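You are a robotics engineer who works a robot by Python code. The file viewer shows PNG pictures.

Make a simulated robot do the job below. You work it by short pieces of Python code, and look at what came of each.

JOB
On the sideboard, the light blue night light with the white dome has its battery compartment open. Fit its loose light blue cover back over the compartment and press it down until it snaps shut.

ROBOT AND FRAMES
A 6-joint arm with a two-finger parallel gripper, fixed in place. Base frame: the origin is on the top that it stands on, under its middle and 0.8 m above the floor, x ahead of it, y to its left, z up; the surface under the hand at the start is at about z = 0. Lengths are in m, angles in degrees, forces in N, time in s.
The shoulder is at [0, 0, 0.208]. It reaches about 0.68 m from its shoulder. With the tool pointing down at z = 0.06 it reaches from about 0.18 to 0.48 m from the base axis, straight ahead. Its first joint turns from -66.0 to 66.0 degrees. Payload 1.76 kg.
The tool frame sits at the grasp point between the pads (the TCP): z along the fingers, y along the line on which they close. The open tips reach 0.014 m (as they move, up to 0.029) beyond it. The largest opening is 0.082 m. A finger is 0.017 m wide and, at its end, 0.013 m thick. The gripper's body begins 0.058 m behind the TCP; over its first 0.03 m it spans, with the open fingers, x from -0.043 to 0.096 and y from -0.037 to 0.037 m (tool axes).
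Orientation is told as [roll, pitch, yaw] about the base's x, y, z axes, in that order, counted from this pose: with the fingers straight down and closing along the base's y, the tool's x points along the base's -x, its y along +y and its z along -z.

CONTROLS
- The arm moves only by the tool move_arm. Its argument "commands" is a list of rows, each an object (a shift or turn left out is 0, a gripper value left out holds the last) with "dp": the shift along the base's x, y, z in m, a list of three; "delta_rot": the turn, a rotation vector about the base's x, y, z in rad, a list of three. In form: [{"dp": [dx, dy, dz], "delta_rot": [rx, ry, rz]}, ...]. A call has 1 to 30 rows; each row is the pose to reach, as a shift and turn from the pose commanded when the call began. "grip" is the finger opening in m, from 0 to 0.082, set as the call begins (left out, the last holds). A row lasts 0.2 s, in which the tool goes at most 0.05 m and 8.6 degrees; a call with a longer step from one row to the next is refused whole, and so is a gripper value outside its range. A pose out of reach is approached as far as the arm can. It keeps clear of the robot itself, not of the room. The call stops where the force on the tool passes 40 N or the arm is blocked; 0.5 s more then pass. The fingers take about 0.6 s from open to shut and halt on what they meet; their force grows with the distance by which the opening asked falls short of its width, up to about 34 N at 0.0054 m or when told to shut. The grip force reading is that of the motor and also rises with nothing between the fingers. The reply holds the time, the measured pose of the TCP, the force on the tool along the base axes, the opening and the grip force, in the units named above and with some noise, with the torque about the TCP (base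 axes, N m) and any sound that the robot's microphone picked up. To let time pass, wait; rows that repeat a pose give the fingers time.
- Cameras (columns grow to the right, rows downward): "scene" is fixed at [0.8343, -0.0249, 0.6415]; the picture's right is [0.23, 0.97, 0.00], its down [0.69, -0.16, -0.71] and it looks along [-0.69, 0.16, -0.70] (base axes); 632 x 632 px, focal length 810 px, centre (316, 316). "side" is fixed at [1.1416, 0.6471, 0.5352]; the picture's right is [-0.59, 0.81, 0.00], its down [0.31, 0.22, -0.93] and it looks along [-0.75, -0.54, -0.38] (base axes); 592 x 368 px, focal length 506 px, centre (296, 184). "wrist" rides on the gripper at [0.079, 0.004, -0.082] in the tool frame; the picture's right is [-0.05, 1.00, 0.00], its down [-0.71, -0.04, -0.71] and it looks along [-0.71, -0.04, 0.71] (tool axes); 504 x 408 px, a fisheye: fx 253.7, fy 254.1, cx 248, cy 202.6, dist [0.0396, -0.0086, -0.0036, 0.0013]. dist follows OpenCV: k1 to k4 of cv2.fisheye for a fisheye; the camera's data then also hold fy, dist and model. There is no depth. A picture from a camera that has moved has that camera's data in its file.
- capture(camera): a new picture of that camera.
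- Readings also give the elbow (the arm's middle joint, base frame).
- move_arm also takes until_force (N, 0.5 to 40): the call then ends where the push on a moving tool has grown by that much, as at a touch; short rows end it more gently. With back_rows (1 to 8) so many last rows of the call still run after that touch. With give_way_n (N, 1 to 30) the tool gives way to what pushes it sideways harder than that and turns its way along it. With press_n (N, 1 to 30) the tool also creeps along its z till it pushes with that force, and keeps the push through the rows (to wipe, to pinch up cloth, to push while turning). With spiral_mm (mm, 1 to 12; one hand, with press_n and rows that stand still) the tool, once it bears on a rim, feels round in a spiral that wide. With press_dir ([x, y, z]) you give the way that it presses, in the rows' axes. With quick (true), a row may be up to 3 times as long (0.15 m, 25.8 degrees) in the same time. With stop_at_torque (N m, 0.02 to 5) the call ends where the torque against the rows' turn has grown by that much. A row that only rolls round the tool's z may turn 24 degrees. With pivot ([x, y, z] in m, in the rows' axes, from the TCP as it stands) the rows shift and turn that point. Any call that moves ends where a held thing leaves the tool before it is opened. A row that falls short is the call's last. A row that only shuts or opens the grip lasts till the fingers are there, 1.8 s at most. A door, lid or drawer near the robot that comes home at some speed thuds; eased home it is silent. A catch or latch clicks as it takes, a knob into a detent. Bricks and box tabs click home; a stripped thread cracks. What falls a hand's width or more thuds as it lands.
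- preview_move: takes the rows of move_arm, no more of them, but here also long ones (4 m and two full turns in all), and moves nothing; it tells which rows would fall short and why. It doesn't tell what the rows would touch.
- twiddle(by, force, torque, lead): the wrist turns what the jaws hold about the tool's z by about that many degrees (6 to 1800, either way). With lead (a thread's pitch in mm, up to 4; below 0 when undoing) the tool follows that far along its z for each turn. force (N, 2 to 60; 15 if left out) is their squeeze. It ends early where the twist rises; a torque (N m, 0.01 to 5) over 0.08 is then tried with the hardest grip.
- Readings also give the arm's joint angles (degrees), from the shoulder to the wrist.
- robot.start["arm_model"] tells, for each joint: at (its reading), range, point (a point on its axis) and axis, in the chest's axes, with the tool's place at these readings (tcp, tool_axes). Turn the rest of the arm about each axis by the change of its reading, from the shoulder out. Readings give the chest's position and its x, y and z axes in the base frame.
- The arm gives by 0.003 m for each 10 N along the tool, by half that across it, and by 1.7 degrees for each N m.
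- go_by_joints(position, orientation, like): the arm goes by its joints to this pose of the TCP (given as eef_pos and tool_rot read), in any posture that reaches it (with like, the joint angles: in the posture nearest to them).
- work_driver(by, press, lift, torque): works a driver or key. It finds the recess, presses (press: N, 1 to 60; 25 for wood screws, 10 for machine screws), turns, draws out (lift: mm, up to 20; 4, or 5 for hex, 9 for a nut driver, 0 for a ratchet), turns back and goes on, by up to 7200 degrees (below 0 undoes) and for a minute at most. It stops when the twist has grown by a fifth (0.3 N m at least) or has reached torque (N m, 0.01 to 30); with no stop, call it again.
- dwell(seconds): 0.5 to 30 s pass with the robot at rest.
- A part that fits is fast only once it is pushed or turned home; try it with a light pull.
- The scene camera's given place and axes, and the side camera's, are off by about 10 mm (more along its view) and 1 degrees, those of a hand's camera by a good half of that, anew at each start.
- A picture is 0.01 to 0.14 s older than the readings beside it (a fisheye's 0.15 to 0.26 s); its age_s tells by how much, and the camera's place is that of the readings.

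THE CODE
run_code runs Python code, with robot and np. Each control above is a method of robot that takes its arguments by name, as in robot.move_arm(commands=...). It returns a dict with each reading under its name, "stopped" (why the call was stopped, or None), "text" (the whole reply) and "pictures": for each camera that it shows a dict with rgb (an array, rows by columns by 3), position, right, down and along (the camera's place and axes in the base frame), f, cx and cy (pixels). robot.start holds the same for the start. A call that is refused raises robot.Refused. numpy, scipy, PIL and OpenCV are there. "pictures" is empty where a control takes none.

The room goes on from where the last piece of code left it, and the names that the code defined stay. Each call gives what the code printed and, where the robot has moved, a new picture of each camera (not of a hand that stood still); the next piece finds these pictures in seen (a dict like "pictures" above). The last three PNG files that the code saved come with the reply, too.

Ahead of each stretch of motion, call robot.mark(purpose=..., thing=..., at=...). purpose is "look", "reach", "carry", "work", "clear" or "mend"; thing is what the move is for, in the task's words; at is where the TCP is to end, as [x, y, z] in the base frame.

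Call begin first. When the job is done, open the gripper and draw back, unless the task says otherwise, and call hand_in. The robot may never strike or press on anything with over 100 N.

Request:
begin()

```text
The code runs in /workdir/runs/start0.
time: 0.0
eef_pos: [0.2938, 0.2098, 0.2256]
tool_rot: [0.0, -0.1, 0.0]
contact_force: [0.3, 0.0, -0.8]
torque: [0.02, -0.05, 0.03]
gripper_width: 0.0814
gripper_force: 0.0
joint angles: [-35.5, 22.2, 0.0, 71.8, 0.0, 86.0, 35.5]
elbow: [0.0906, 0.0642, 0.4129]
chest position: [-0.0007, -0.0008, 0.2086]
chest axes: [[1.0, 0.0, 0.0], [0.0, 1.0, 0.0], [0.0, 0.0, 1.0]]
at 0 s; pictures: scene, wrist, side
```

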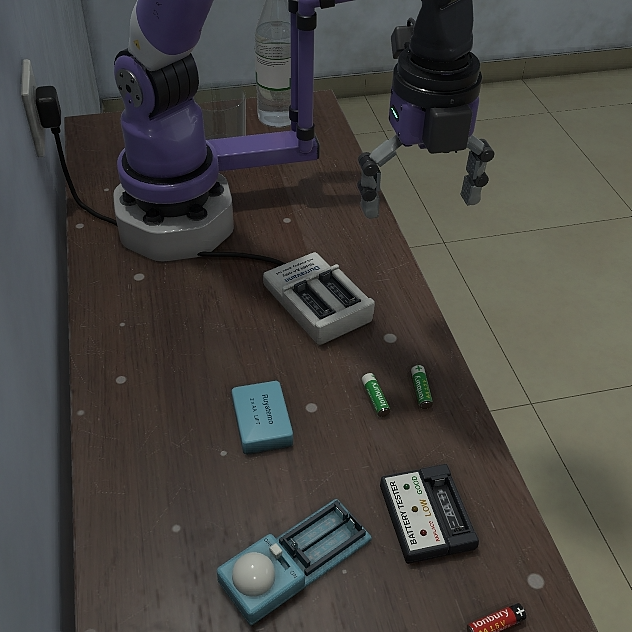

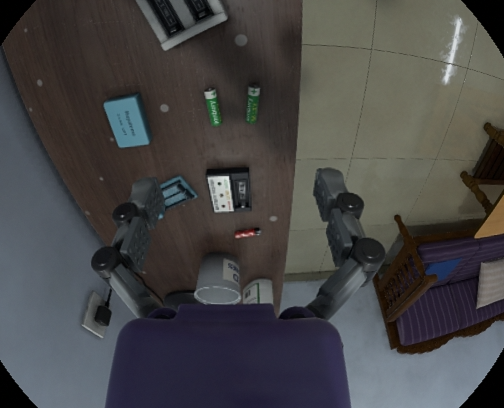

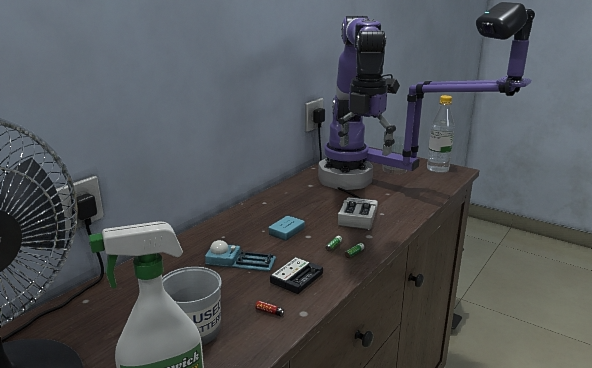

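```python
import cv2, numpy as np
from PIL import Image
P=robot.start['pictures']
for k,v in P.items():
    print(k,{a:b for a,b in v.items() if a!='rgb'})
print(robot.start.keys()); print(robot.start['arm_model'])
def crop(p,x0,y0,x1,y1,s,name,gain=1.4):
    im=p['rgb'][y0:y1,x0:x1].astype(float)
    im=np.clip(255*(im/255*gain)**0.9,0,255).astype(np.uint8)
    im=cv2.resize(im,None,fx=s,fy=s,interpolation=cv2.INTER_CUBIC)
    Image.fromarray(im).save(name)
crop(P['scene'],205,485,385,632,6,'a.png')
crop(P['scene'],215,365,315,465,8,'b.png')
crop(P['side'],195,200,335,300,8,'c.png')
```

```text
scene {'position': array([ 0.8343, -0.0249,  0.6415]), 'right': array([0.2253, 0.9743, 0.    ]), 'down': array([ 0.6861, -0.1586, -0.71  ]), 'along': array([-0.6918,  0.1599, -0.7042]), 'f': 809.8, 'cx': 316.0, 'cy': 316.0, 'age_s': 0.024}
wrist {'position': array([0.215 , 0.2136, 0.3059]), 'right': array([ 5.330e-02,  9.986e-01, -5.000e-04]), 'down': array([ 0.7057, -0.0374,  0.7075]), 'along': array([ 0.7065, -0.038 , -0.7067]), 'f': 253.7, 'cx': 248.0, 'cy': 202.6, 'fy': 254.1, 'dist': array([ 0.0396, -0.0086, -0.0036,  0.0013]), 'model': 'fisheye', 'age_s': 0.203}
side {'position': array([1.1416, 0.6471, 0.5352]), 'right': array([-0.5851,  0.811 ,  0.    ]), 'down': array([ 0.3069,  0.2214, -0.9256]), 'along': array([-0.7507, -0.5416, -0.3784]), 'f': 505.5, 'cx': 296.0, 'cy': 184.0, 'age_s': 0.039}
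dict_keys(['stopped', 'text', 'time', 'eef_pos', 'tool_rot', 'contact_force', 'torque', 'gripper_width', 'gripper_force', 'joint angles', 'elbow', 'chest position', 'chest axes', 'pictures', 'arm_model'])
{'at': [-35.45, 22.22, 0.0, 71.81, -0.01, 85.97, 35.45], 'range': [[-64.0, 64.0], [-84.0, 118.0], [0.0, 0.0], [2.0, 147.0], [-84.0, 84.0], [-115.0, 115.0], [-172.0, 172.0]], 'point': [[0.0, 0.0, -0.108], [0.0, 0.0, 0.0], [0.0213, 0.0152, 0.064], [0.0897, 0.0638, 0.2039], [0.252, 0.1794, 0.2147], [0.2939, 0.2093, 0.2111], [0.2939, 0.2093, 0.1501]], 'axis': [[0.0, 0.0, -1.0], [-0.58, 0.8146, 0.0], [0.0, 0.0, 0.0], [-0.58, 0.8146, 0.0], [-0.0573, -0.0408, -0.9975], [-0.5801, 0.8145, 0.0], [-0.0001, -0.0001, -1.0]], 'slides': [False, False, False, False, False, False, False], 'tcp': [0.2939, 0.2093, 0.0167], 'tool_axes': [[-1.0, -0.0001, 0.0001], [-0.0001, 1.0, -0.0001], [-0.0001, -0.0001, -1.0]]}
at 0 s; pictures: a.png, b.png, c.png
```

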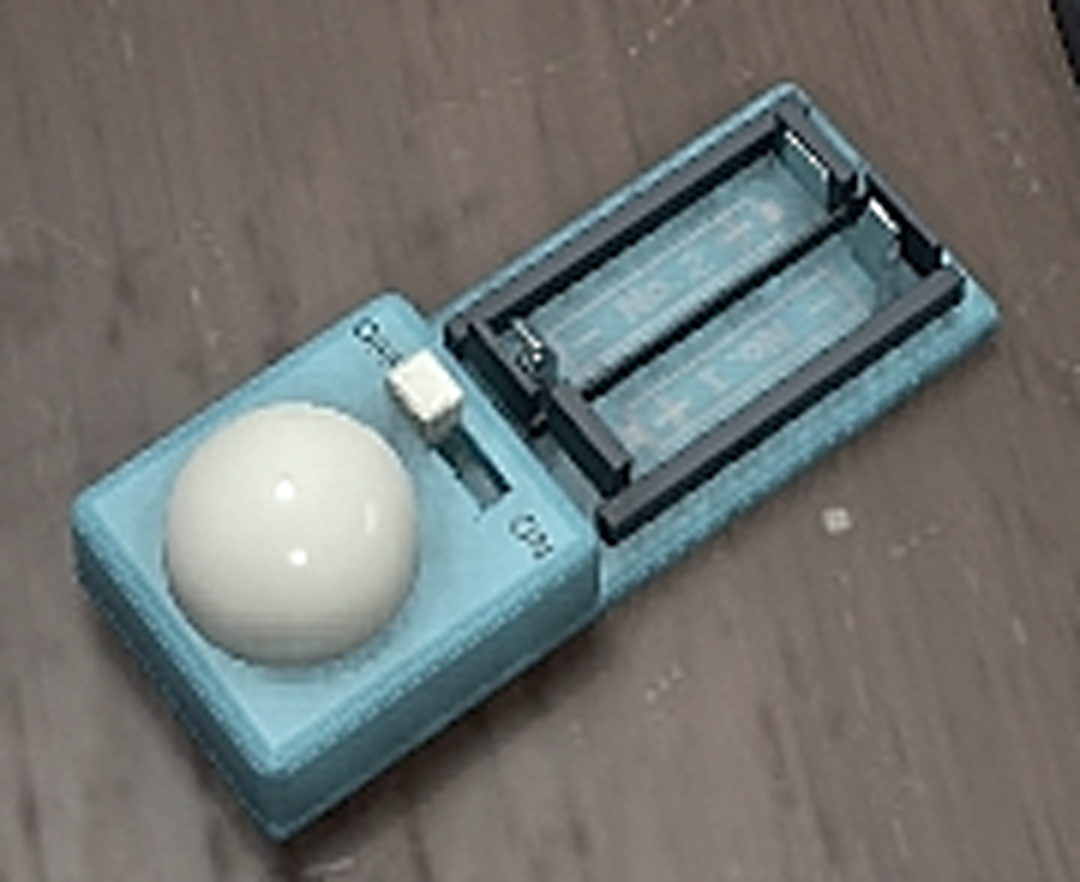

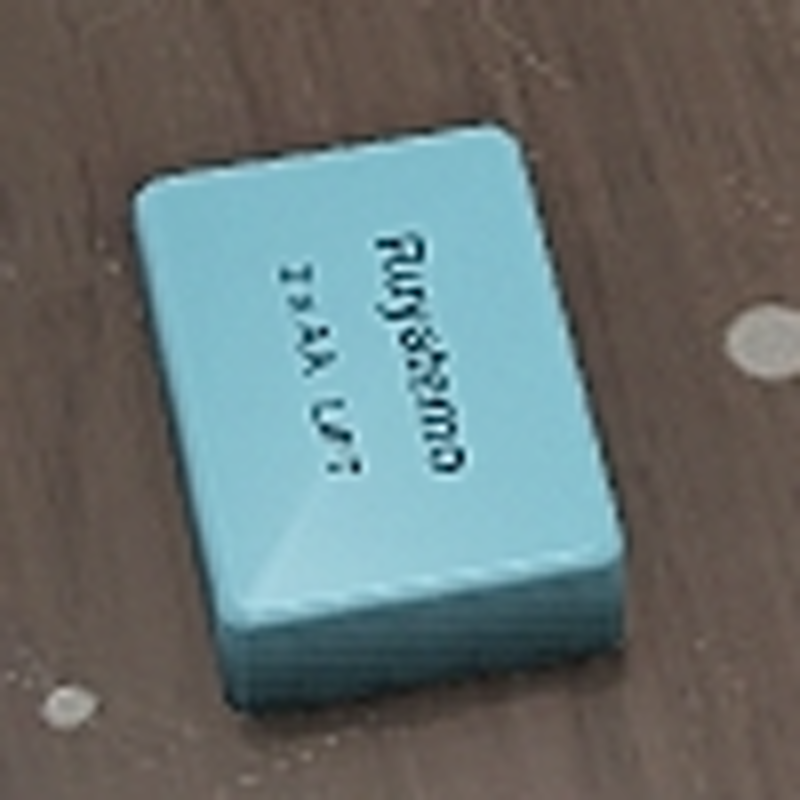

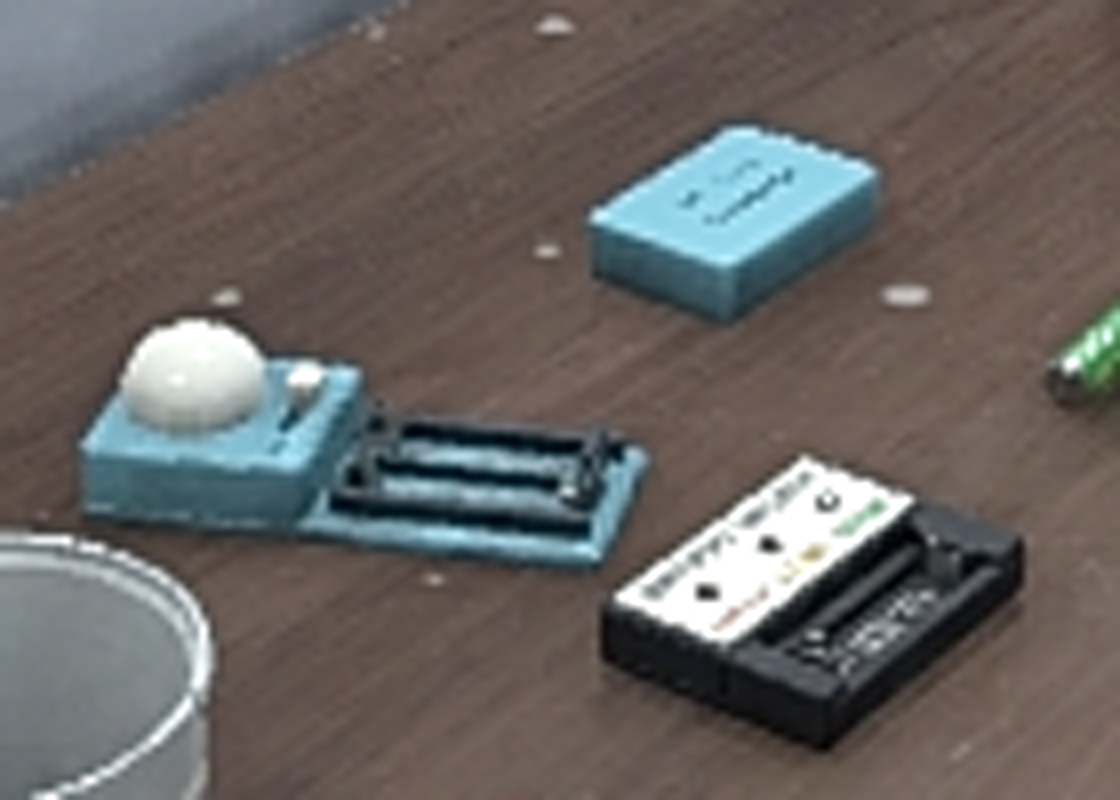

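```python
def Rm(p): return np.array([p['right'],p['down'],p['along']])
def ray(p,uv):
    u,v=uv
    if 'dist' in p:
        K=np.array([[p['f'],0,p['cx']],[0,p['fy'],p['cy']],[0,0,1]])
        x,y=(u-p['cx'])/p['f'],(v-p['cy'])/p['fy']
        td=np.hypot(x,y); t=td; k=p['dist']
        for _ in range(20): t=td/(1+k[0]*t**2+k[1]*t**4+k[2]*t**6+k[3]*t**8)
        d=np.array([np.sin(t)*x/td,np.sin(t)*y/td,np.cos(t)])
    else:
        d=np.array([(u-p['cx'])/p['f'],(v-p['cy'])/p['f'],1])
    d=Rm(p).T@d
    return d/np.linalg.norm(d)
def hit(p,uv,z):
    d=ray(p,uv); o=np.array(p['position']); return o+d*(z-o[2])/d[2]
def proj(p,X):
    X=np.atleast_2d(X); c=(X-p['position'])@Rm(p).T
    if 'dist' in p:
        r=np.hypot(c[:,0],c[:,1]); t=np.arctan2(r,c[:,2]); k=p['dist']
        td=t*(1+k[0]*t**2+k[1]*t**4+k[2]*t**6+k[3]*t**8)
        return np.c_[p['cx']+p['f']*td*c[:,0]/r,p['cy']+p['fy']*td*c[:,1]/r]
    return np.c_[p['cx']+p['f']*c[:,0]/c[:,2],p['cy']+p['f']*c[:,1]/c[:,2]]
def cp(x,y,x0,y0,s): return ((x+.5)/s-.5+x0,(y+.5)/s-.5+y0)
np.set_printoptions(precision=4,suppress=True)
S=P['scene']
for n,pt,z in [('cov TL',(128,180),.017),('cov TR',(515,115),.017),('cov BR',(630,560),.017),('cov BL',(225,635),.017),('cov BLb',(232,715),0),('cov BRb',(628,650),0)]:
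    print(n,hit(S,cp(*pt,215,365,8),z))
for n,pt,z in [('pl far',(790,78),.005),('pl right',(1003,310),.005),('body left',(68,505),.022),('body near',(270,775),.022),('body near b',(278,845),0),('body sw off',(393,285),.022),('body sw on',(603,540),.022)]:
    print(n,hit(S,cp(*pt,205,485,6),z))
crop(P['wrist'],85,75,225,235,7,'a.png')
crop(P['wrist'],0,0,504,408,2,'b.png')
```

```text
cov TL [0.3004 0.0103 0.017 ]
cov TR [0.3007 0.0598 0.017 ]
cov BR [0.3725 0.0596 0.017 ]
cov BL [0.3724 0.0108 0.017 ]
cov BLb [0.3717 0.0107 0.    ]
cov BRb [0.373  0.0589 0.    ]
pl far [0.4419 0.0847 0.005 ]
pl right [0.4869 0.1055 0.005 ]
body left [ 0.496  -0.0316  0.022 ]
body near [ 0.5403 -0.011   0.022 ]
body near b [ 0.5398 -0.0111  0.    ]
body sw off [0.4728 0.0183 0.022 ]
body sw on [0.5177 0.0391 0.022 ]
at 0 s; pictures: a.png, b.png
```

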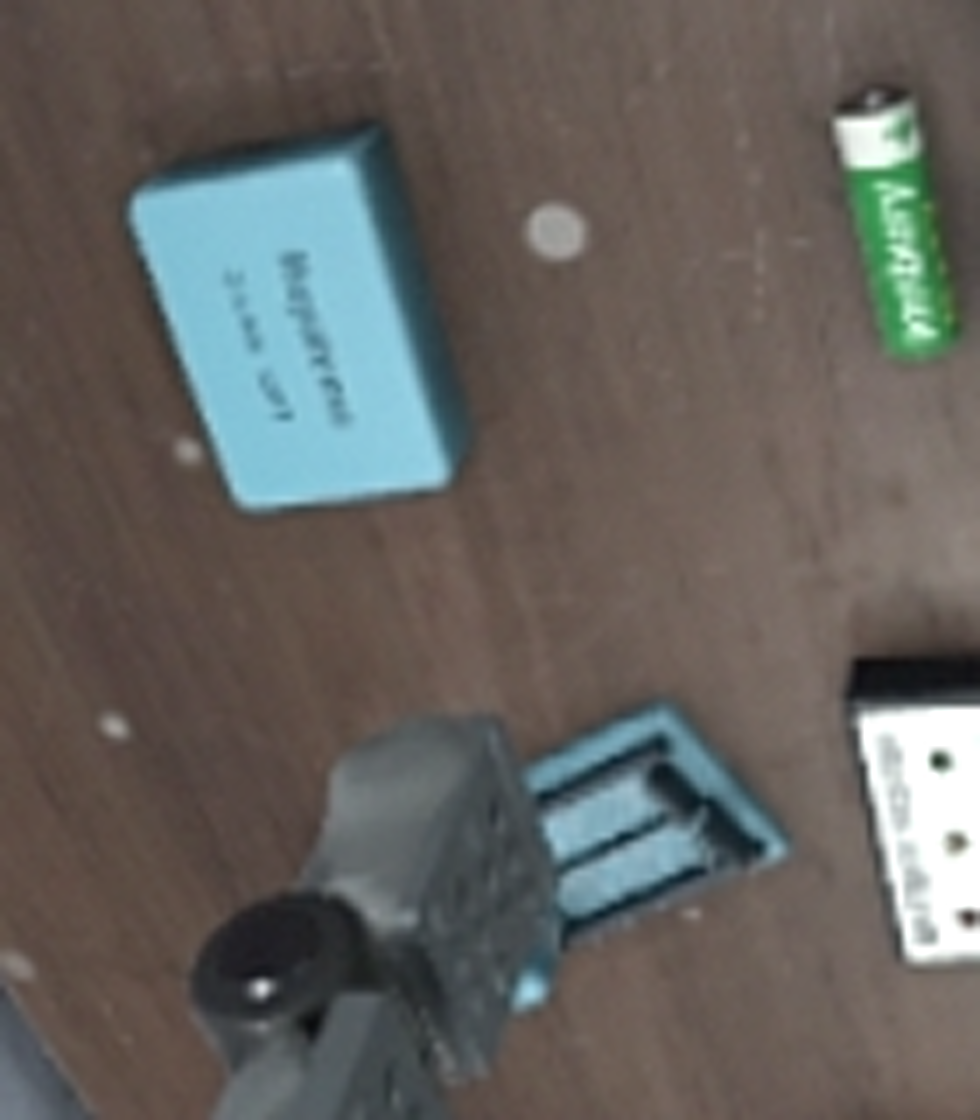

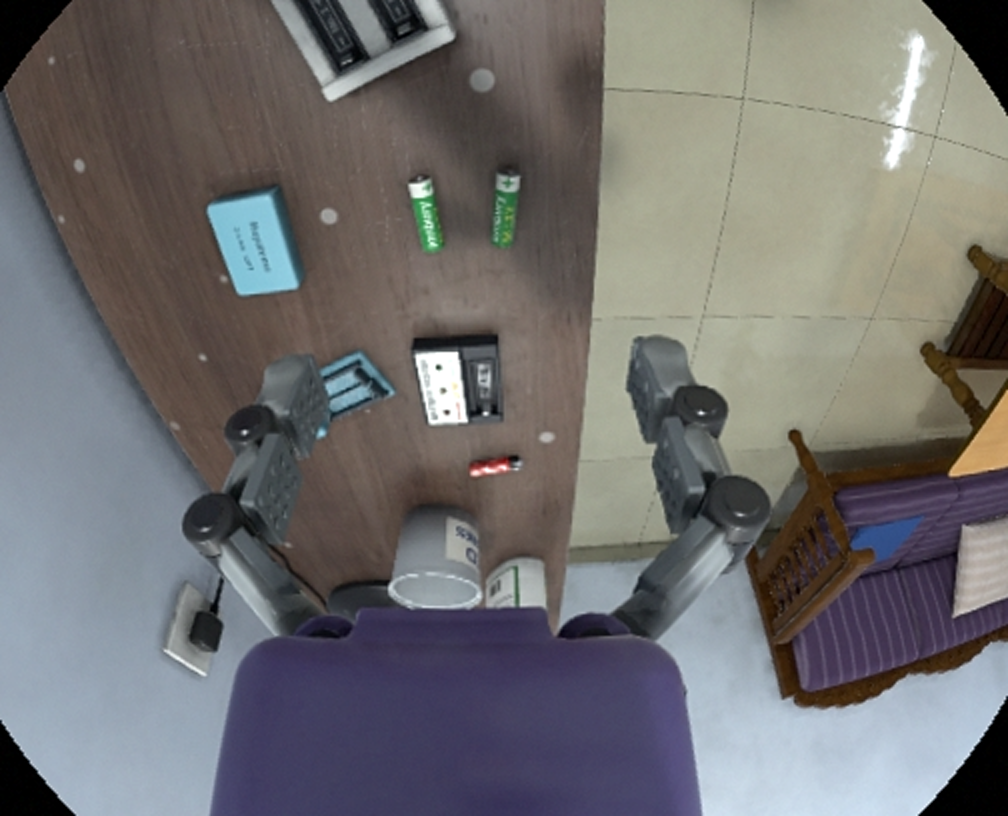

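```python
from scipy.spatial.transform import Rotation as Rot
from scipy.optimize import least_squares
def centroid(p,uv,r=5):
    g=p['rgb'].astype(float)[:,:,1:].mean(2)
    u,v=uv
    for _ in range(3):
        x,y=int(round(u)),int(round(v))
        w=g[y-r:y+r+1,x-r:x+r+1]
        bg=np.median(np.r_[w[0],w[-1],w[:,0],w[:,-1]])
        a=np.clip(w-bg-0.25*(w.max()-bg),0,0.5*(w.max()-bg))
        yy,xx=np.mgrid[y-r:y+r+1,x-r:x+r+1]
        u,v=(a*xx).sum()/a.sum(),(a*yy).sum()/a.sum()
    return np.array([u,v]),w.max()-bg
dotsS=[((139,277),8),((121,380),8),((311,408),9),((390,338),9),((535,581),11),((176,528),7),((223,453),6),((122,325),5),((286,220),6),((80,226),6),((79,423),5),((344,572),4),((106,189),4)]
D=[]
for uv,r in dotsS:
    c,a=centroid(S,uv,r); X=hit(S,c,0); D.append((c,X))
    print(c,round(a),X,'wrist',proj(P['wrist'],X)[0].round(1),'side',proj(P['side'],X)[0].round(1))
def overlay(p,pts,name,s=2,box=None,lines=None,gain=1.3):
    x0,y0,x1,y1=box or (0,0,p['rgb'].shape[1],p['rgb'].shape[0])
    im=np.clip(p['rgb'][y0:y1,x0:x1]*gain,0,255).astype(np.uint8)
    im=cv2.resize(im,None,fx=s,fy=s,interpolation=cv2.INTER_CUBIC)
    f=lambda uv:(uv-[x0,y0]+.5)*s-.5
    if pts is not None:
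        for i,q in enumerate(f(proj(p,pts))):
            cv2.drawMarker(im,tuple(int(round(t)) for t in q),(255,0,0),cv2.MARKER_CROSS,8,1)
            cv2.putText(im,str(i),(int(q[0])+5,int(q[1])-5),0,0.5,(255,255,0),1)
    for a,b,*col in (lines or []):
        q=f(proj(p,np.linspace(a,b,12)))
        cv2.polylines(im,[(q*16).astype(np.int32)],False,col[0] if col else (255,0,0),1,cv2.LINE_AA,4)
    Image.fromarray(im).save(name)
XD=np.array([d[1] for d in D])
overlay(P['wrist'],XD,'a.png',3,(0,0,330,300)); overlay(P['side'],XD,'b.png',3,(60,150,480,368))
R0=np.diag([-1.,1,-1])
def toolR(yaw,tilt): return Rot.from_euler('xyz',[0,tilt,yaw],degrees=True)
p0=np.array(robot.start['eef_pos'])
for tilt in (0,-10,-15,-20):
    r=robot.preview_move(commands=[{'dp':list(np.array([0.4795,0.062,0.03])-p0),'delta_rot':list(toolR(-65,tilt).as_rotvec())}])
    print(tilt,toolR(-65,tilt).apply([0,0,-1]),r['text'])
```

```text
[138.4353 276.4632] 62 [ 0.092 -0.069  0.   ] wrist [ 19. -30.] side [308.2 189.4]
[120.4768 379.3657] 61 [ 0.2496 -0.099   0.    ] wrist [32.3 77. ] side [263.1 206.4]
[311.0387 407.2929] 65 [0.3306 0.0864 0.    ] wrist [155.5 102.8] side [305.  239.5]
[390.077  337.4598] 60 [0.2549 0.1923 0.    ] wrist [231.   34.4] side [364.  239.6]
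[535.3338 580.7894] 59 [0.5558 0.2299 0.    ] wrist [267.2 215.7] side [298.6 314. ]
[175.8044 527.9789] 50 [ 0.437  -0.0611  0.    ] wrist [ 94.4 173.6] side [222.5 239.5]
[223.1264 452.8373] 65 [ 0.366  -0.0083  0.    ] wrist [104.1 134. ] side [261.5 233.8]
[121.9342 323.9434] 58 [ 0.1676 -0.0927  0.    ] wrist [18.5 24.8] side [284.6 196.4]
[286.5682 219.8726] 67 [0.0257 0.1234 0.    ] wrist [ 150.6 -135.6] side [383.1 198.1]
[ 79.2936 225.5172] 62 [-0.0222 -0.1349  0.    ] wrist [-18.3 -71.7] side [311.8 172.2]
[ 80.0162 414.1979] 38 [ 0.287  -0.1412  0.    ] wrist [ 24.1 105.1] side [240.6 207.3]
[343.9855 571.1777] 56 [0.5109 0.0744 0.    ] wrist [177.1 201.2] side [247.1 273.7]
[105.9051 189.3568] 60 [-0.0931 -0.0985  0.    ] wrist [  -2.9 -120.9] side [334.8 168. ]
0 [ 0.  0. -1.] every row is in reach
-10 [ 0.0734 -0.1574 -0.9848] would fall short: row 1 (row 1: the arm is stretched; short by 0.009 m and 2.0 degrees; no clear posture reaches the last pose from here; it does with the tool turned by [6.0, -13.0, 3.0] degrees about the base axes)
-15 [ 0.1094 -0.2346 -0.9659] would fall short: row 1 (row 1: the arm is stretched; short by 0.011 m and 2.0 degrees; no clear posture reaches the last pose from here; it does with the tool turned by [14.0, -5.0, 3.0] degrees about the base axes)
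-20 [ 0.1445 -0.31   -0.9397] would fall short: row 1 (row 1: the arm can't take that pose from this posture; short by 0.011 m and 2.0 degrees; no clear posture reaches the last pose from here; it does with the tool turned by [14.0, -5.0, 4.0] degrees about the base axes)
at 0 s; pictures: scene, wrist, side, a.png, b.png
```

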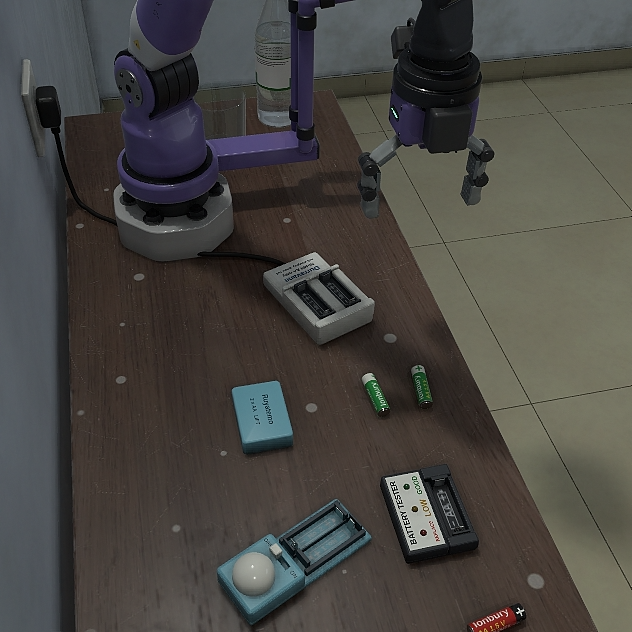

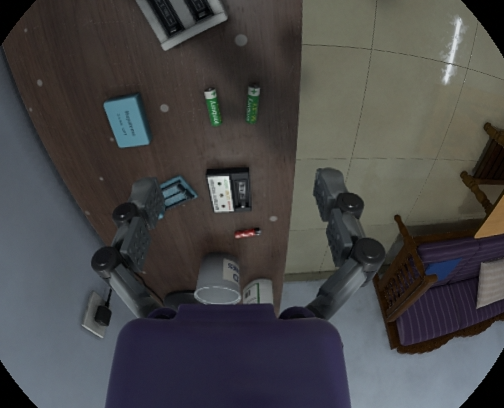

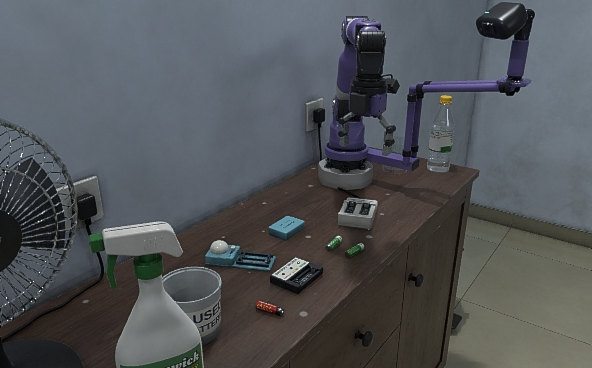

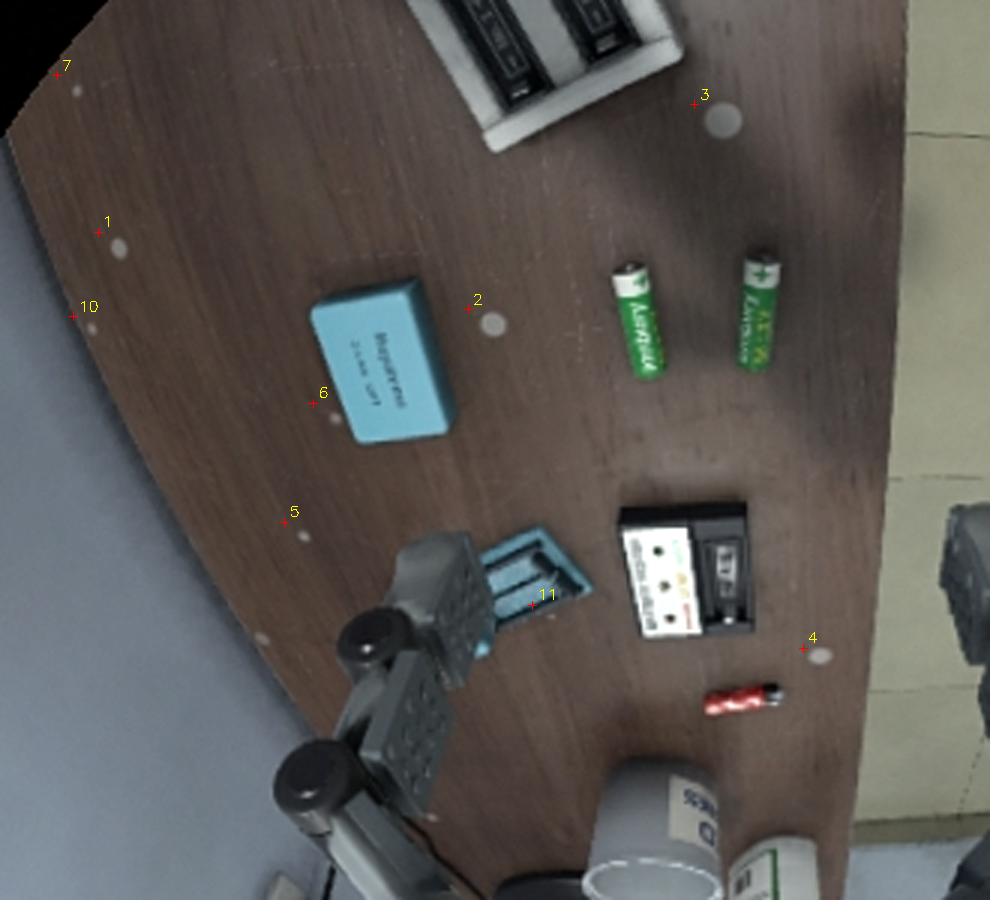

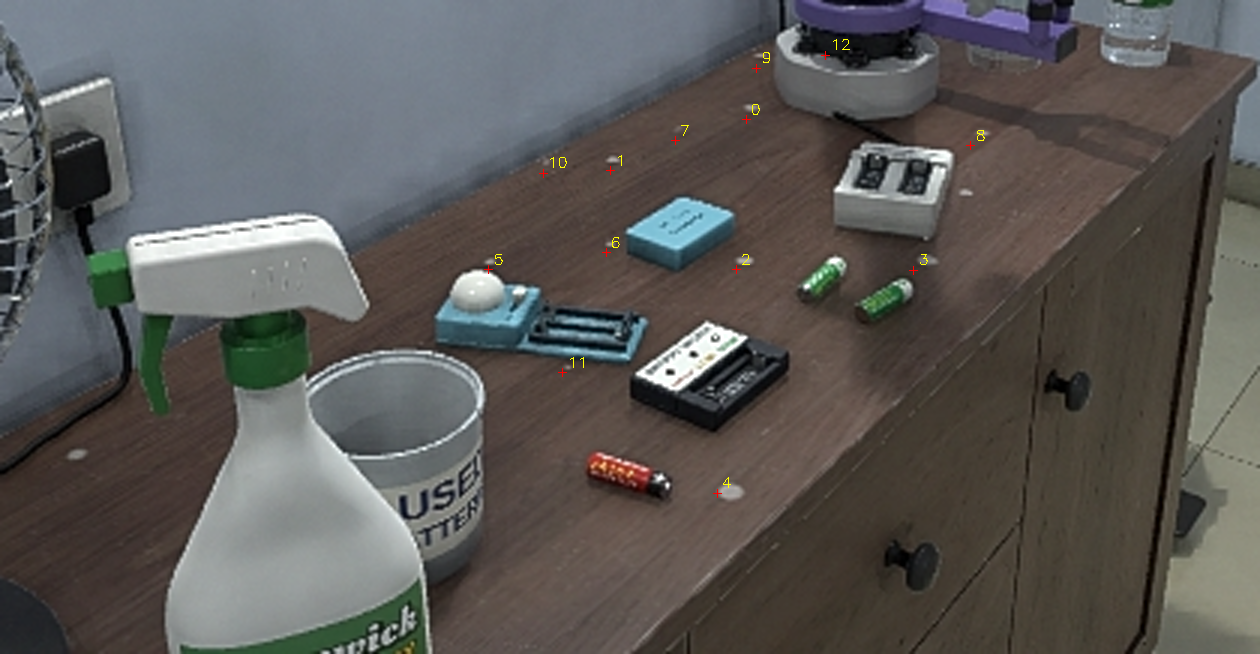

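```python
def toolpts(r,pts):
    R=Rot.from_euler('xyz',r['tool_rot'],degrees=True).as_matrix()@R0
    return np.array(r['eef_pos'])+np.atleast_2d(pts)@R.T
def boxlines(c,R,h,col=(255,0,0)):
    L=[]
    for ax in range(3):
        for s1 in(-1,1):
            for s2 in(-1,1):
                a=np.zeros(3); o=[i for i in range(3) if i!=ax]; a[o[0]]=s1;a[o[1]]=s2
                b=a.copy(); a[ax]=-1;b[ax]=1
                L.append((c+R@(a*h),c+R@(b*h),col))
    return L
def fingerlines(r,tip=0.014,w=None):
    R=Rot.from_euler('xyz',r['tool_rot'],degrees=True).as_matrix()@R0
    w=w or r['gripper_width']; L=[]
    for s in(-1,1):
        L+=boxlines(toolpts(r,[0,s*(w/2+.0065),tip-.01])[0],R,np.array([.0085,.0065,.01]))
    return L
FL=fingerlines(robot.start)
overlay(S,None,'a.png',7,(345,125,505,230),FL,1.8)
overlay(P['wrist'],None,'b.png',4,(85,150,395,330),FL,1.6)
overlay(P['side'],None,'c.png',9,(310,85,420,195),FL,1.8)
```

```text
at 0 s; pictures: a.png, b.png, c.png
```

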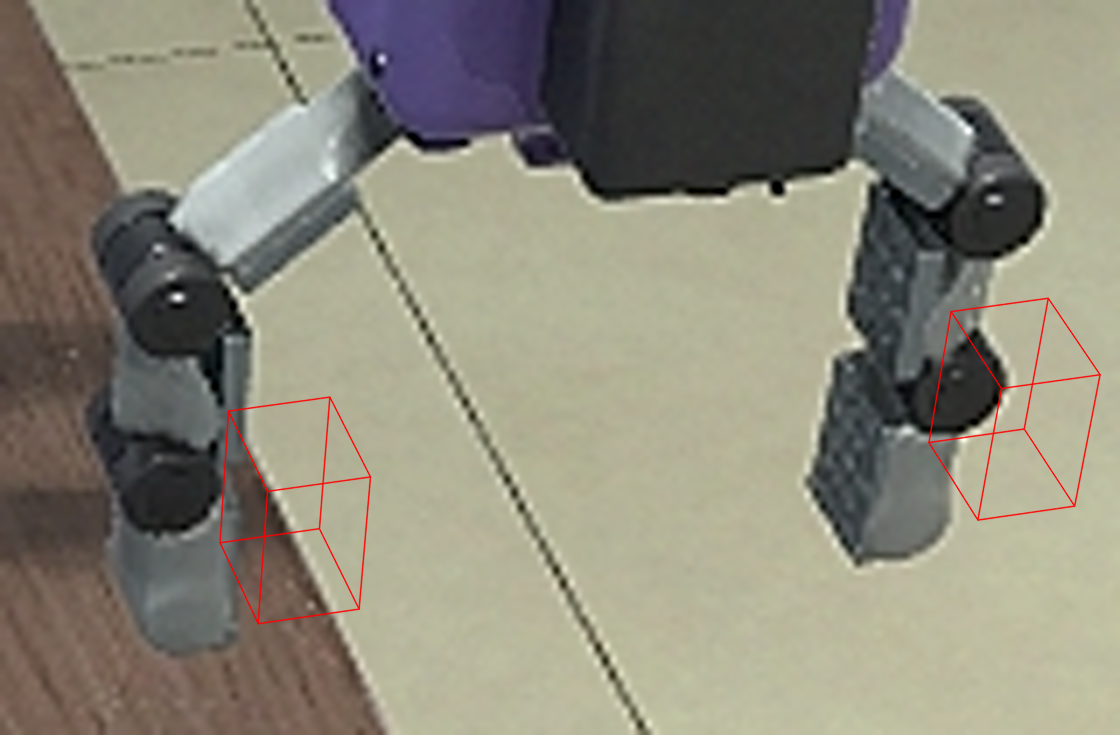

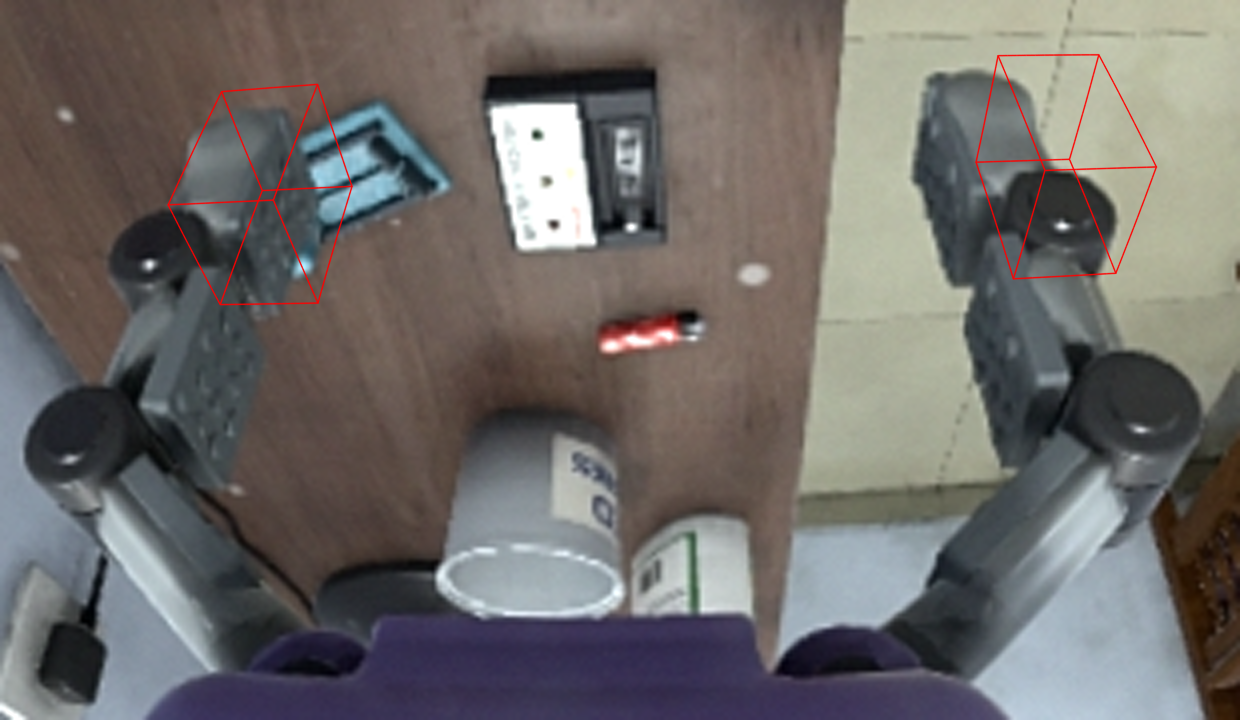

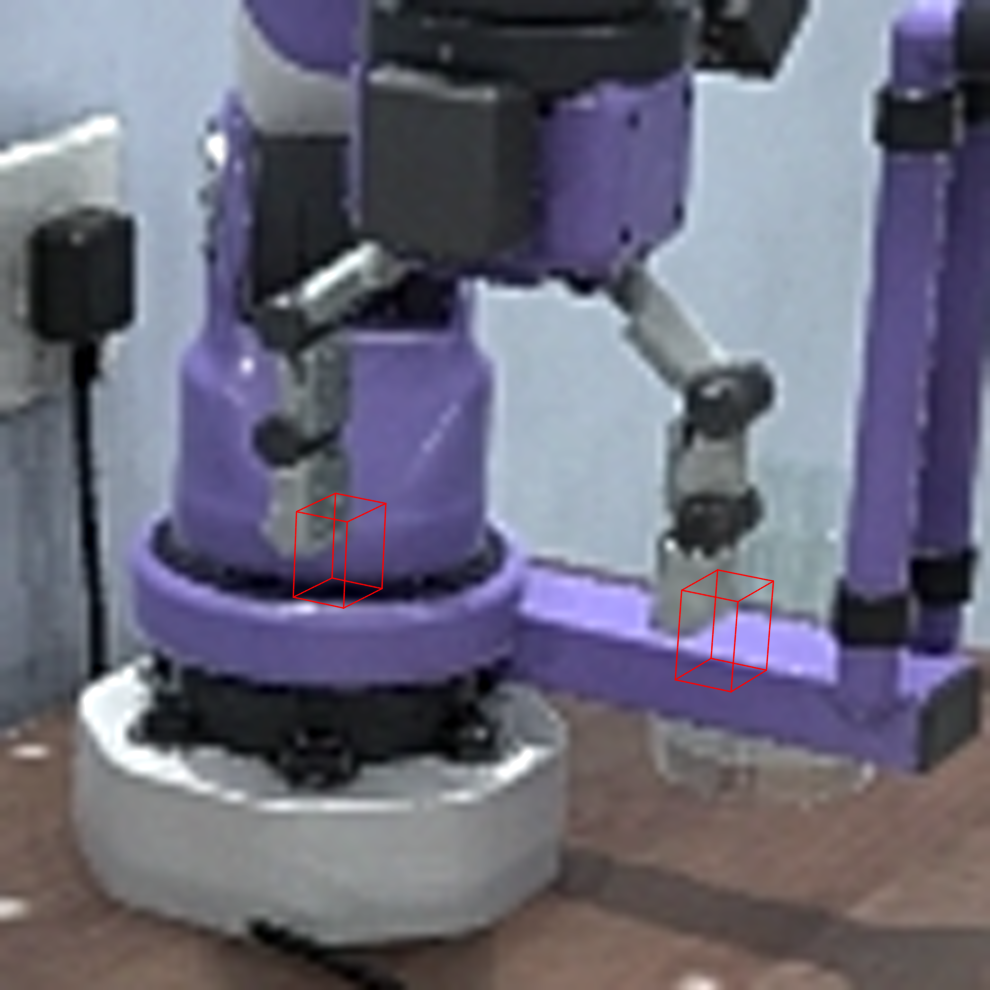

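```python
def toolRm(r): return Rot.from_euler('xyz',r['tool_rot'],degrees=True).as_matrix()@R0
def corr(p,x):
    # x: 3 shift (camera axes), 3 rot (camera axes)
    q=dict(p); R=Rm(p); 
    U,_,Vt=np.linalg.svd(R); R=U@Vt
    q['position']=np.array(p['position'])+R.T@x[:3]
    R2=Rot.from_rotvec(x[3:6]).as_matrix()@R
    q['right'],q['down'],q['along']=R2
    return q
W0=P['wrist']; SD=P['side']
obs=[] # (camname,pic,kind,id,uv,sigma)
for i,(c,X) in enumerate(D): obs.append(('scene',S,'dot',i,c,0.3))
for i,uv,r in [(1,(39,82),6),(2,(164,108),7),(3,(241,40),9),(4,(273,218),7),(5,(101,178),4),(6,(111,139),3),(7,(25,30),4),(10,(30,109),3),(11,(184,205),2)]:
    c,a=centroid(W0,uv,r); print('w',i,c,a); obs.append(('wrist',W0,'dot',i,c,0.35))
for i,uv,r in [(0,(310,186),3),(1,(264,203),3),(2,(307.5,236.5),4),(3,(370,236.5),4),(4,(303,314),6),(5,(223,237),2),(6,(263,231),2),(7,(286,192.5),2),(8,(387,194),3),(9,(313,168),2),(11,(249,272),2)]:
    c,a=centroid(SD,uv,r); print('s',i,c,a); obs.append(('side',SD,'dot',i,c,0.35))
st=robot.start
def T(cam,p,r,name,sx,sy,xy,o,sig): obs.append((cam,p,'tool',(r,name,sx,sy),np.array(cp(*xy,*o)),sig))
o=(345,125,7)
for a in [('tip',1,1,(808,483)),('tip',-1,1,(858,565)),('prox',-1,-1,(180,310)),('prox',-1,1,(998,212)),('dist',-1,-1,(168,488)),('dist',-1,1,(958,388))]: T('scene',S,st,*a,o,0.7)
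o=(85,150,4)
for a in [('tip',1,1,(928,76)),('tip',-1,1,(914,172)),('tip',1,-1,(283,110)),('prox',1,-1,(80,432)),('prox',1,1,(1140,398)),('dist',1,-1,(158,245)),('dist',1,1,(1063,200))]: T('wrist',W0,st,*a,o,1.2)
o=(310,85,9)
for a in [('prox',-1,-1,(280,325)),('prox',-1,1,(715,403)),('dist',-1,-1,(275,440)),('dist',-1,1,(703,523))]: T('side',SD,st,*a,o,0.6)
CI={'scene':0,'side':6,'wrist':12}
def solve(obs,XD0,verbose=True):
    nd=len(XD0)
    f0=np.r_[.0085,.0407,.014, .012,.052,-.033, .012,.05,-.01]
    fs=np.r_[.0007,.0007,.001, .01,.01,.02,.01,.01,.02]
    ps=np.r_[.006,.006,.012,[.012]*3,.006,.006,.012,[.012]*3,[.004]*3,[.008]*3]
    def res(x):
        out=[x[:18]/ps,(x[18:27]-f0)/fs,[x[27]/0.001]]
        dots=np.c_[x[28:].reshape(-1,2),np.full(nd,x[27])]
        cache={}
        for cam,p,kind,i,uv,sig in obs:
            if id(p) not in cache: cache[id(p)]=corr(p,x[CI[cam]:CI[cam]+6])
            q=cache[id(p)]
            if kind=='dot': X=dots[i]
            else:
                r,name,sx,sy=i; k={'tip':18,'prox':21,'dist':24}[name]
                X=toolpts(r,x[k:k+3]*[sx,sy,1])
            out.append((proj(q,X)[0]-uv)/sig)
        return np.concatenate(out)
    x0=np.r_[np.zeros(18),f0,0,XD0[:,:2].ravel()]
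    s=least_squares(res,x0,x_scale=0.001,loss='soft_l1',f_scale=2)
    C=np.linalg.pinv(s.jac.T@s.jac); sd=np.sqrt(np.diag(C))
    if verbose:
        print('cost',s.cost,len(s.fun)); print(s.x[:18].reshape(3,6)); print(s.x[18:28])
        print(np.c_[s.x[28:].reshape(-1,2),sd[28:].reshape(-1,2)])
        rr=s.fun[28:].reshape(-1,2)
        for ob,e in zip(obs,rr):
            if np.abs(e).max()>2: print('big',ob[0],ob[2],ob[3] if ob[2]=='dot' else ob[3][1:],e)
    return s.x
xs=solve(obs,XD)
def C(cam,p): return corr(p,xs[CI[cam]:CI[cam]+6])
Sc=C('scene',S)
for n,pt,z in [('cov TL',(128,180),.017),('cov TR',(515,115),.017),('cov BR',(630,560),.017),('cov BL',(225,635),.017)]:
    print(n,hit(Sc,cp(*pt,215,365,8),z))
for n,pt,z in [('pl far',(790,78),.005),('pl right',(1003,310),.005),('body left',(68,505),.022),('body near',(270,775),.022),('body sw off',(393,285),.022),('body sw on',(603,540),.022)]:
    print(n,hit(Sc,cp(*pt,205,485,6),z))
```

```text
w 1 [39.1697 82.3203] 53.0
w 2 [164.0167 107.6525] 57.0
w 3 [241.7624  38.7847] 44.5
w 4 [272.8947 218.1466] 57.75
w 5 [100.8621 178.3112] 57.5
w 6 [115.3484 136.925 ] 84.75
w 7 [25.1997 29.853 ] 47.0
w 10 [ 30.1788 109.2024] 44.75
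w 11 [183.4247 205.1096] 29.5
s 0 [309.9147 185.4007] 67.5
s 1 [263.8664 202.6846] 72.5
s 2 [307.8796 236.4757] 72.5
s 3 [368.9527 236.2503] 55.5
s 4 [303.142  313.4822] 63.5
s 5 [222.9621 236.6707] 71.0
s 6 [262.9253 230.9707] 69.0
s 7 [285.5875 192.4625] 23.25
s 8 [387.1693 193.8998] 65.25
s 9 [312.7471 167.8596] 62.75
s 11 [248.798 272.   ] 55.75
cost 40.088566262250936 128
[[ 0.0038  0.0011 -0.0052 -0.0045 -0.0159  0.0099]
 [ 0.0011  0.0012  0.0077  0.0106 -0.0062 -0.0013]
 [ 0.006  -0.0008 -0.0074 -0.0067 -0.0041 -0.0074]]
[ 0.0084  0.041   0.0143  0.0079  0.0518 -0.0355  0.008   0.0513 -0.0096
  0.0002]
[[ 0.0943 -0.051   0.0019  0.0018]
 [ 0.253  -0.0819  0.0013  0.0018]
 [ 0.3322  0.1042  0.0009  0.0008]
 [ 0.2543  0.2123  0.0008  0.0006]
 [ 0.5587  0.249   0.0017  0.001 ]
 [ 0.4405 -0.0447  0.0015  0.0016]
 [ 0.3685  0.009   0.0012  0.0013]
 [ 0.1709 -0.0753  0.0015  0.0018]
 [ 0.024   0.1432  0.0021  0.0013]
 [-0.019  -0.1166  0.0027  0.0024]
 [ 0.2903 -0.1242  0.0015  0.002 ]
 [ 0.514   0.0913  0.0016  0.0011]
 [-0.0909 -0.0799  0.0031  0.0024]]
big wrist dot 6 [-10.3406   4.6496]
cov TL [0.3023 0.0273 0.017 ]
cov TR [0.3021 0.0773 0.017 ]
cov BR [0.3744 0.0768 0.017 ]
cov BL [0.3748 0.0275 0.017 ]
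pl far [0.4442 0.1021 0.005 ]
pl right [0.4895 0.1229 0.005 ]
body left [ 0.4994 -0.0158  0.022 ]
body near [0.5439 0.0048 0.022 ]
body sw off [0.4757 0.0346 0.022 ]
body sw on [0.5208 0.0553 0.022 ]
at 0 s; pictures: none, as the robot has not moved
```

```python
cmd_p=np.array([0.2938,0.2095,0.2252]); cmd_R=Rot.identity()
def mj(t): return 10*t**3-15*t**4+6*t**5
def sm(t): return 3*t**2-2*t**3
def bez(pts,s):
    pts=[np.array(p,float) for p in pts]
    while len(pts)>1: pts=[a+(b-a)*s for a,b in zip(pts[:-1],pts[1:])]
    return pts[0]
def mkrows(ctrl,R1,n,rs=(0,1),ease=sm):
    rv=(R1*cmd_R.inv()).as_rotvec(); rows=[]
    for i in range(1,n+1):
        s=ease(i/n); a=np.clip((i/n-rs[0])/(rs[1]-rs[0]),0,1)
        rows.append({'dp':[float(v) for v in bez([cmd_p]+list(ctrl),s)-cmd_p],'delta_rot':[float(v) for v in rv*sm(a)]})
    return rows
def run(rows,**kw):
    global cmd_p,cmd_R,last
    r=robot.move_arm(commands=rows,**kw); last=r
    print(r['text'])
    if r['stopped'] is None:
        cmd_p=cmd_p+rows[-1]['dp']; cmd_R=Rot.from_rotvec(rows[-1]['delta_rot'])*cmd_R
    else:
        cmd_p=np.array(r['eef_pos']); cmd_R=Rot.from_euler('xyz',r['tool_rot'],degrees=True)
    return r
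tgt=[0.331,0.052,0.085]
robot.mark(purpose='reach',thing='light blue cover',at=[0.331,0.052,0.031])
rows=mkrows([[0.331,0.07,0.19],tgt],Rot.identity(),9)
r1=run(rows,grip=0.068)
print(r1['pictures'].keys())
```

```text
time: 2.2
eef_pos: [0.3298, 0.0514, 0.0846]
tool_rot: [0.0, -0.1, 0.0]
contact_force: [0.1, 0.4, -1.1]
torque: [-0.01, 0.0, 0.01]
gripper_width: 0.0678
gripper_force: 0.1
joint angles: [-8.9, 24.7, 0.0, 101.6, -0.1, 53.8, 8.9]
elbow: [0.1164, 0.0192, 0.4063]
joints allow a turn about the tool's z of: [160.0, -180.0]
chest position: [-0.0007, -0.0008, 0.2086]
chest axes: [[1.0, 0.0, 0.0], [0.0, 1.0, 0.0], [0.0, 0.0, 1.0]]
dict_keys([])
at 2 s; pictures: scene, wrist, side
```

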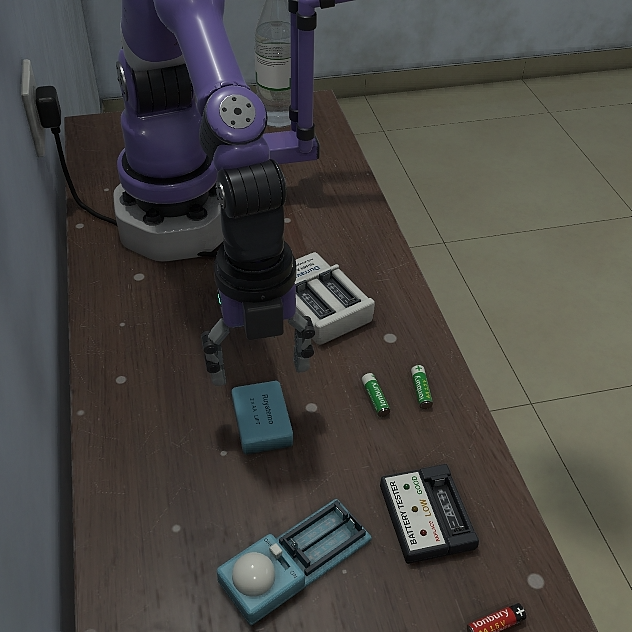

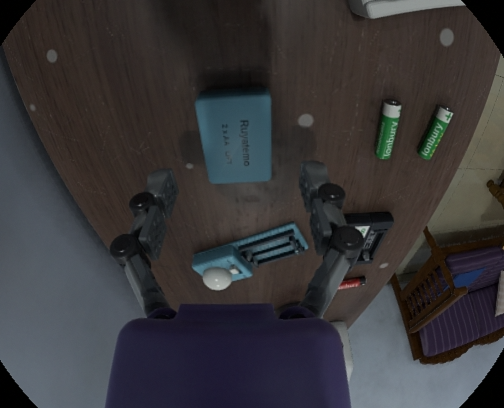

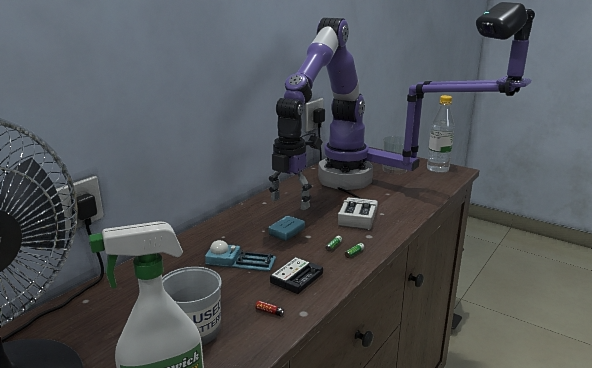

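```python
def avgcap(cam,n=6):
    rs=[robot.capture(camera=cam) for _ in range(n)]
    p=dict(rs[0]['pictures'][cam])
    p['rgb']=np.mean([r['pictures'][cam]['rgb'].astype(float) for r in rs],0)
    for k in('position','right','down','along'): p[k]=np.mean([r['pictures'][cam][k] for r in rs],0)
    return p,rs
W1,rs=avgcap('wrist'); print(rs[0].keys()); print([r['pictures']['wrist']['position'] for r in rs]); print([r.get('eef_pos') for r in rs])
S1,_=avgcap('scene'); SD1,_=avgcap('side')
overlay(C('wrist',W1),np.c_[xs[28:].reshape(-1,2),np.zeros(len(XD))],'a.png',2,None,None,1.8)
crop(W1,180,205,325,300,8,'b.png',2.0)
overlay(C('scene',S1),None,'c.png',7,(190,305,330,460),fingerlines(r1,0.0205),1.8)
```

```text
dict_keys(['stopped', 'text', 'taken', 'pictures'])
[array([0.2522, 0.0558, 0.1669]), array([0.2522, 0.0558, 0.1669]), array([0.2522, 0.0558, 0.1669]), array([0.2522, 0.0558, 0.1669]), array([0.2522, 0.0558, 0.1669]), array([0.2522, 0.0558, 0.1669])]
[None, None, None, None, None, None]
at 2 s; pictures: a.png, b.png, c.png
```

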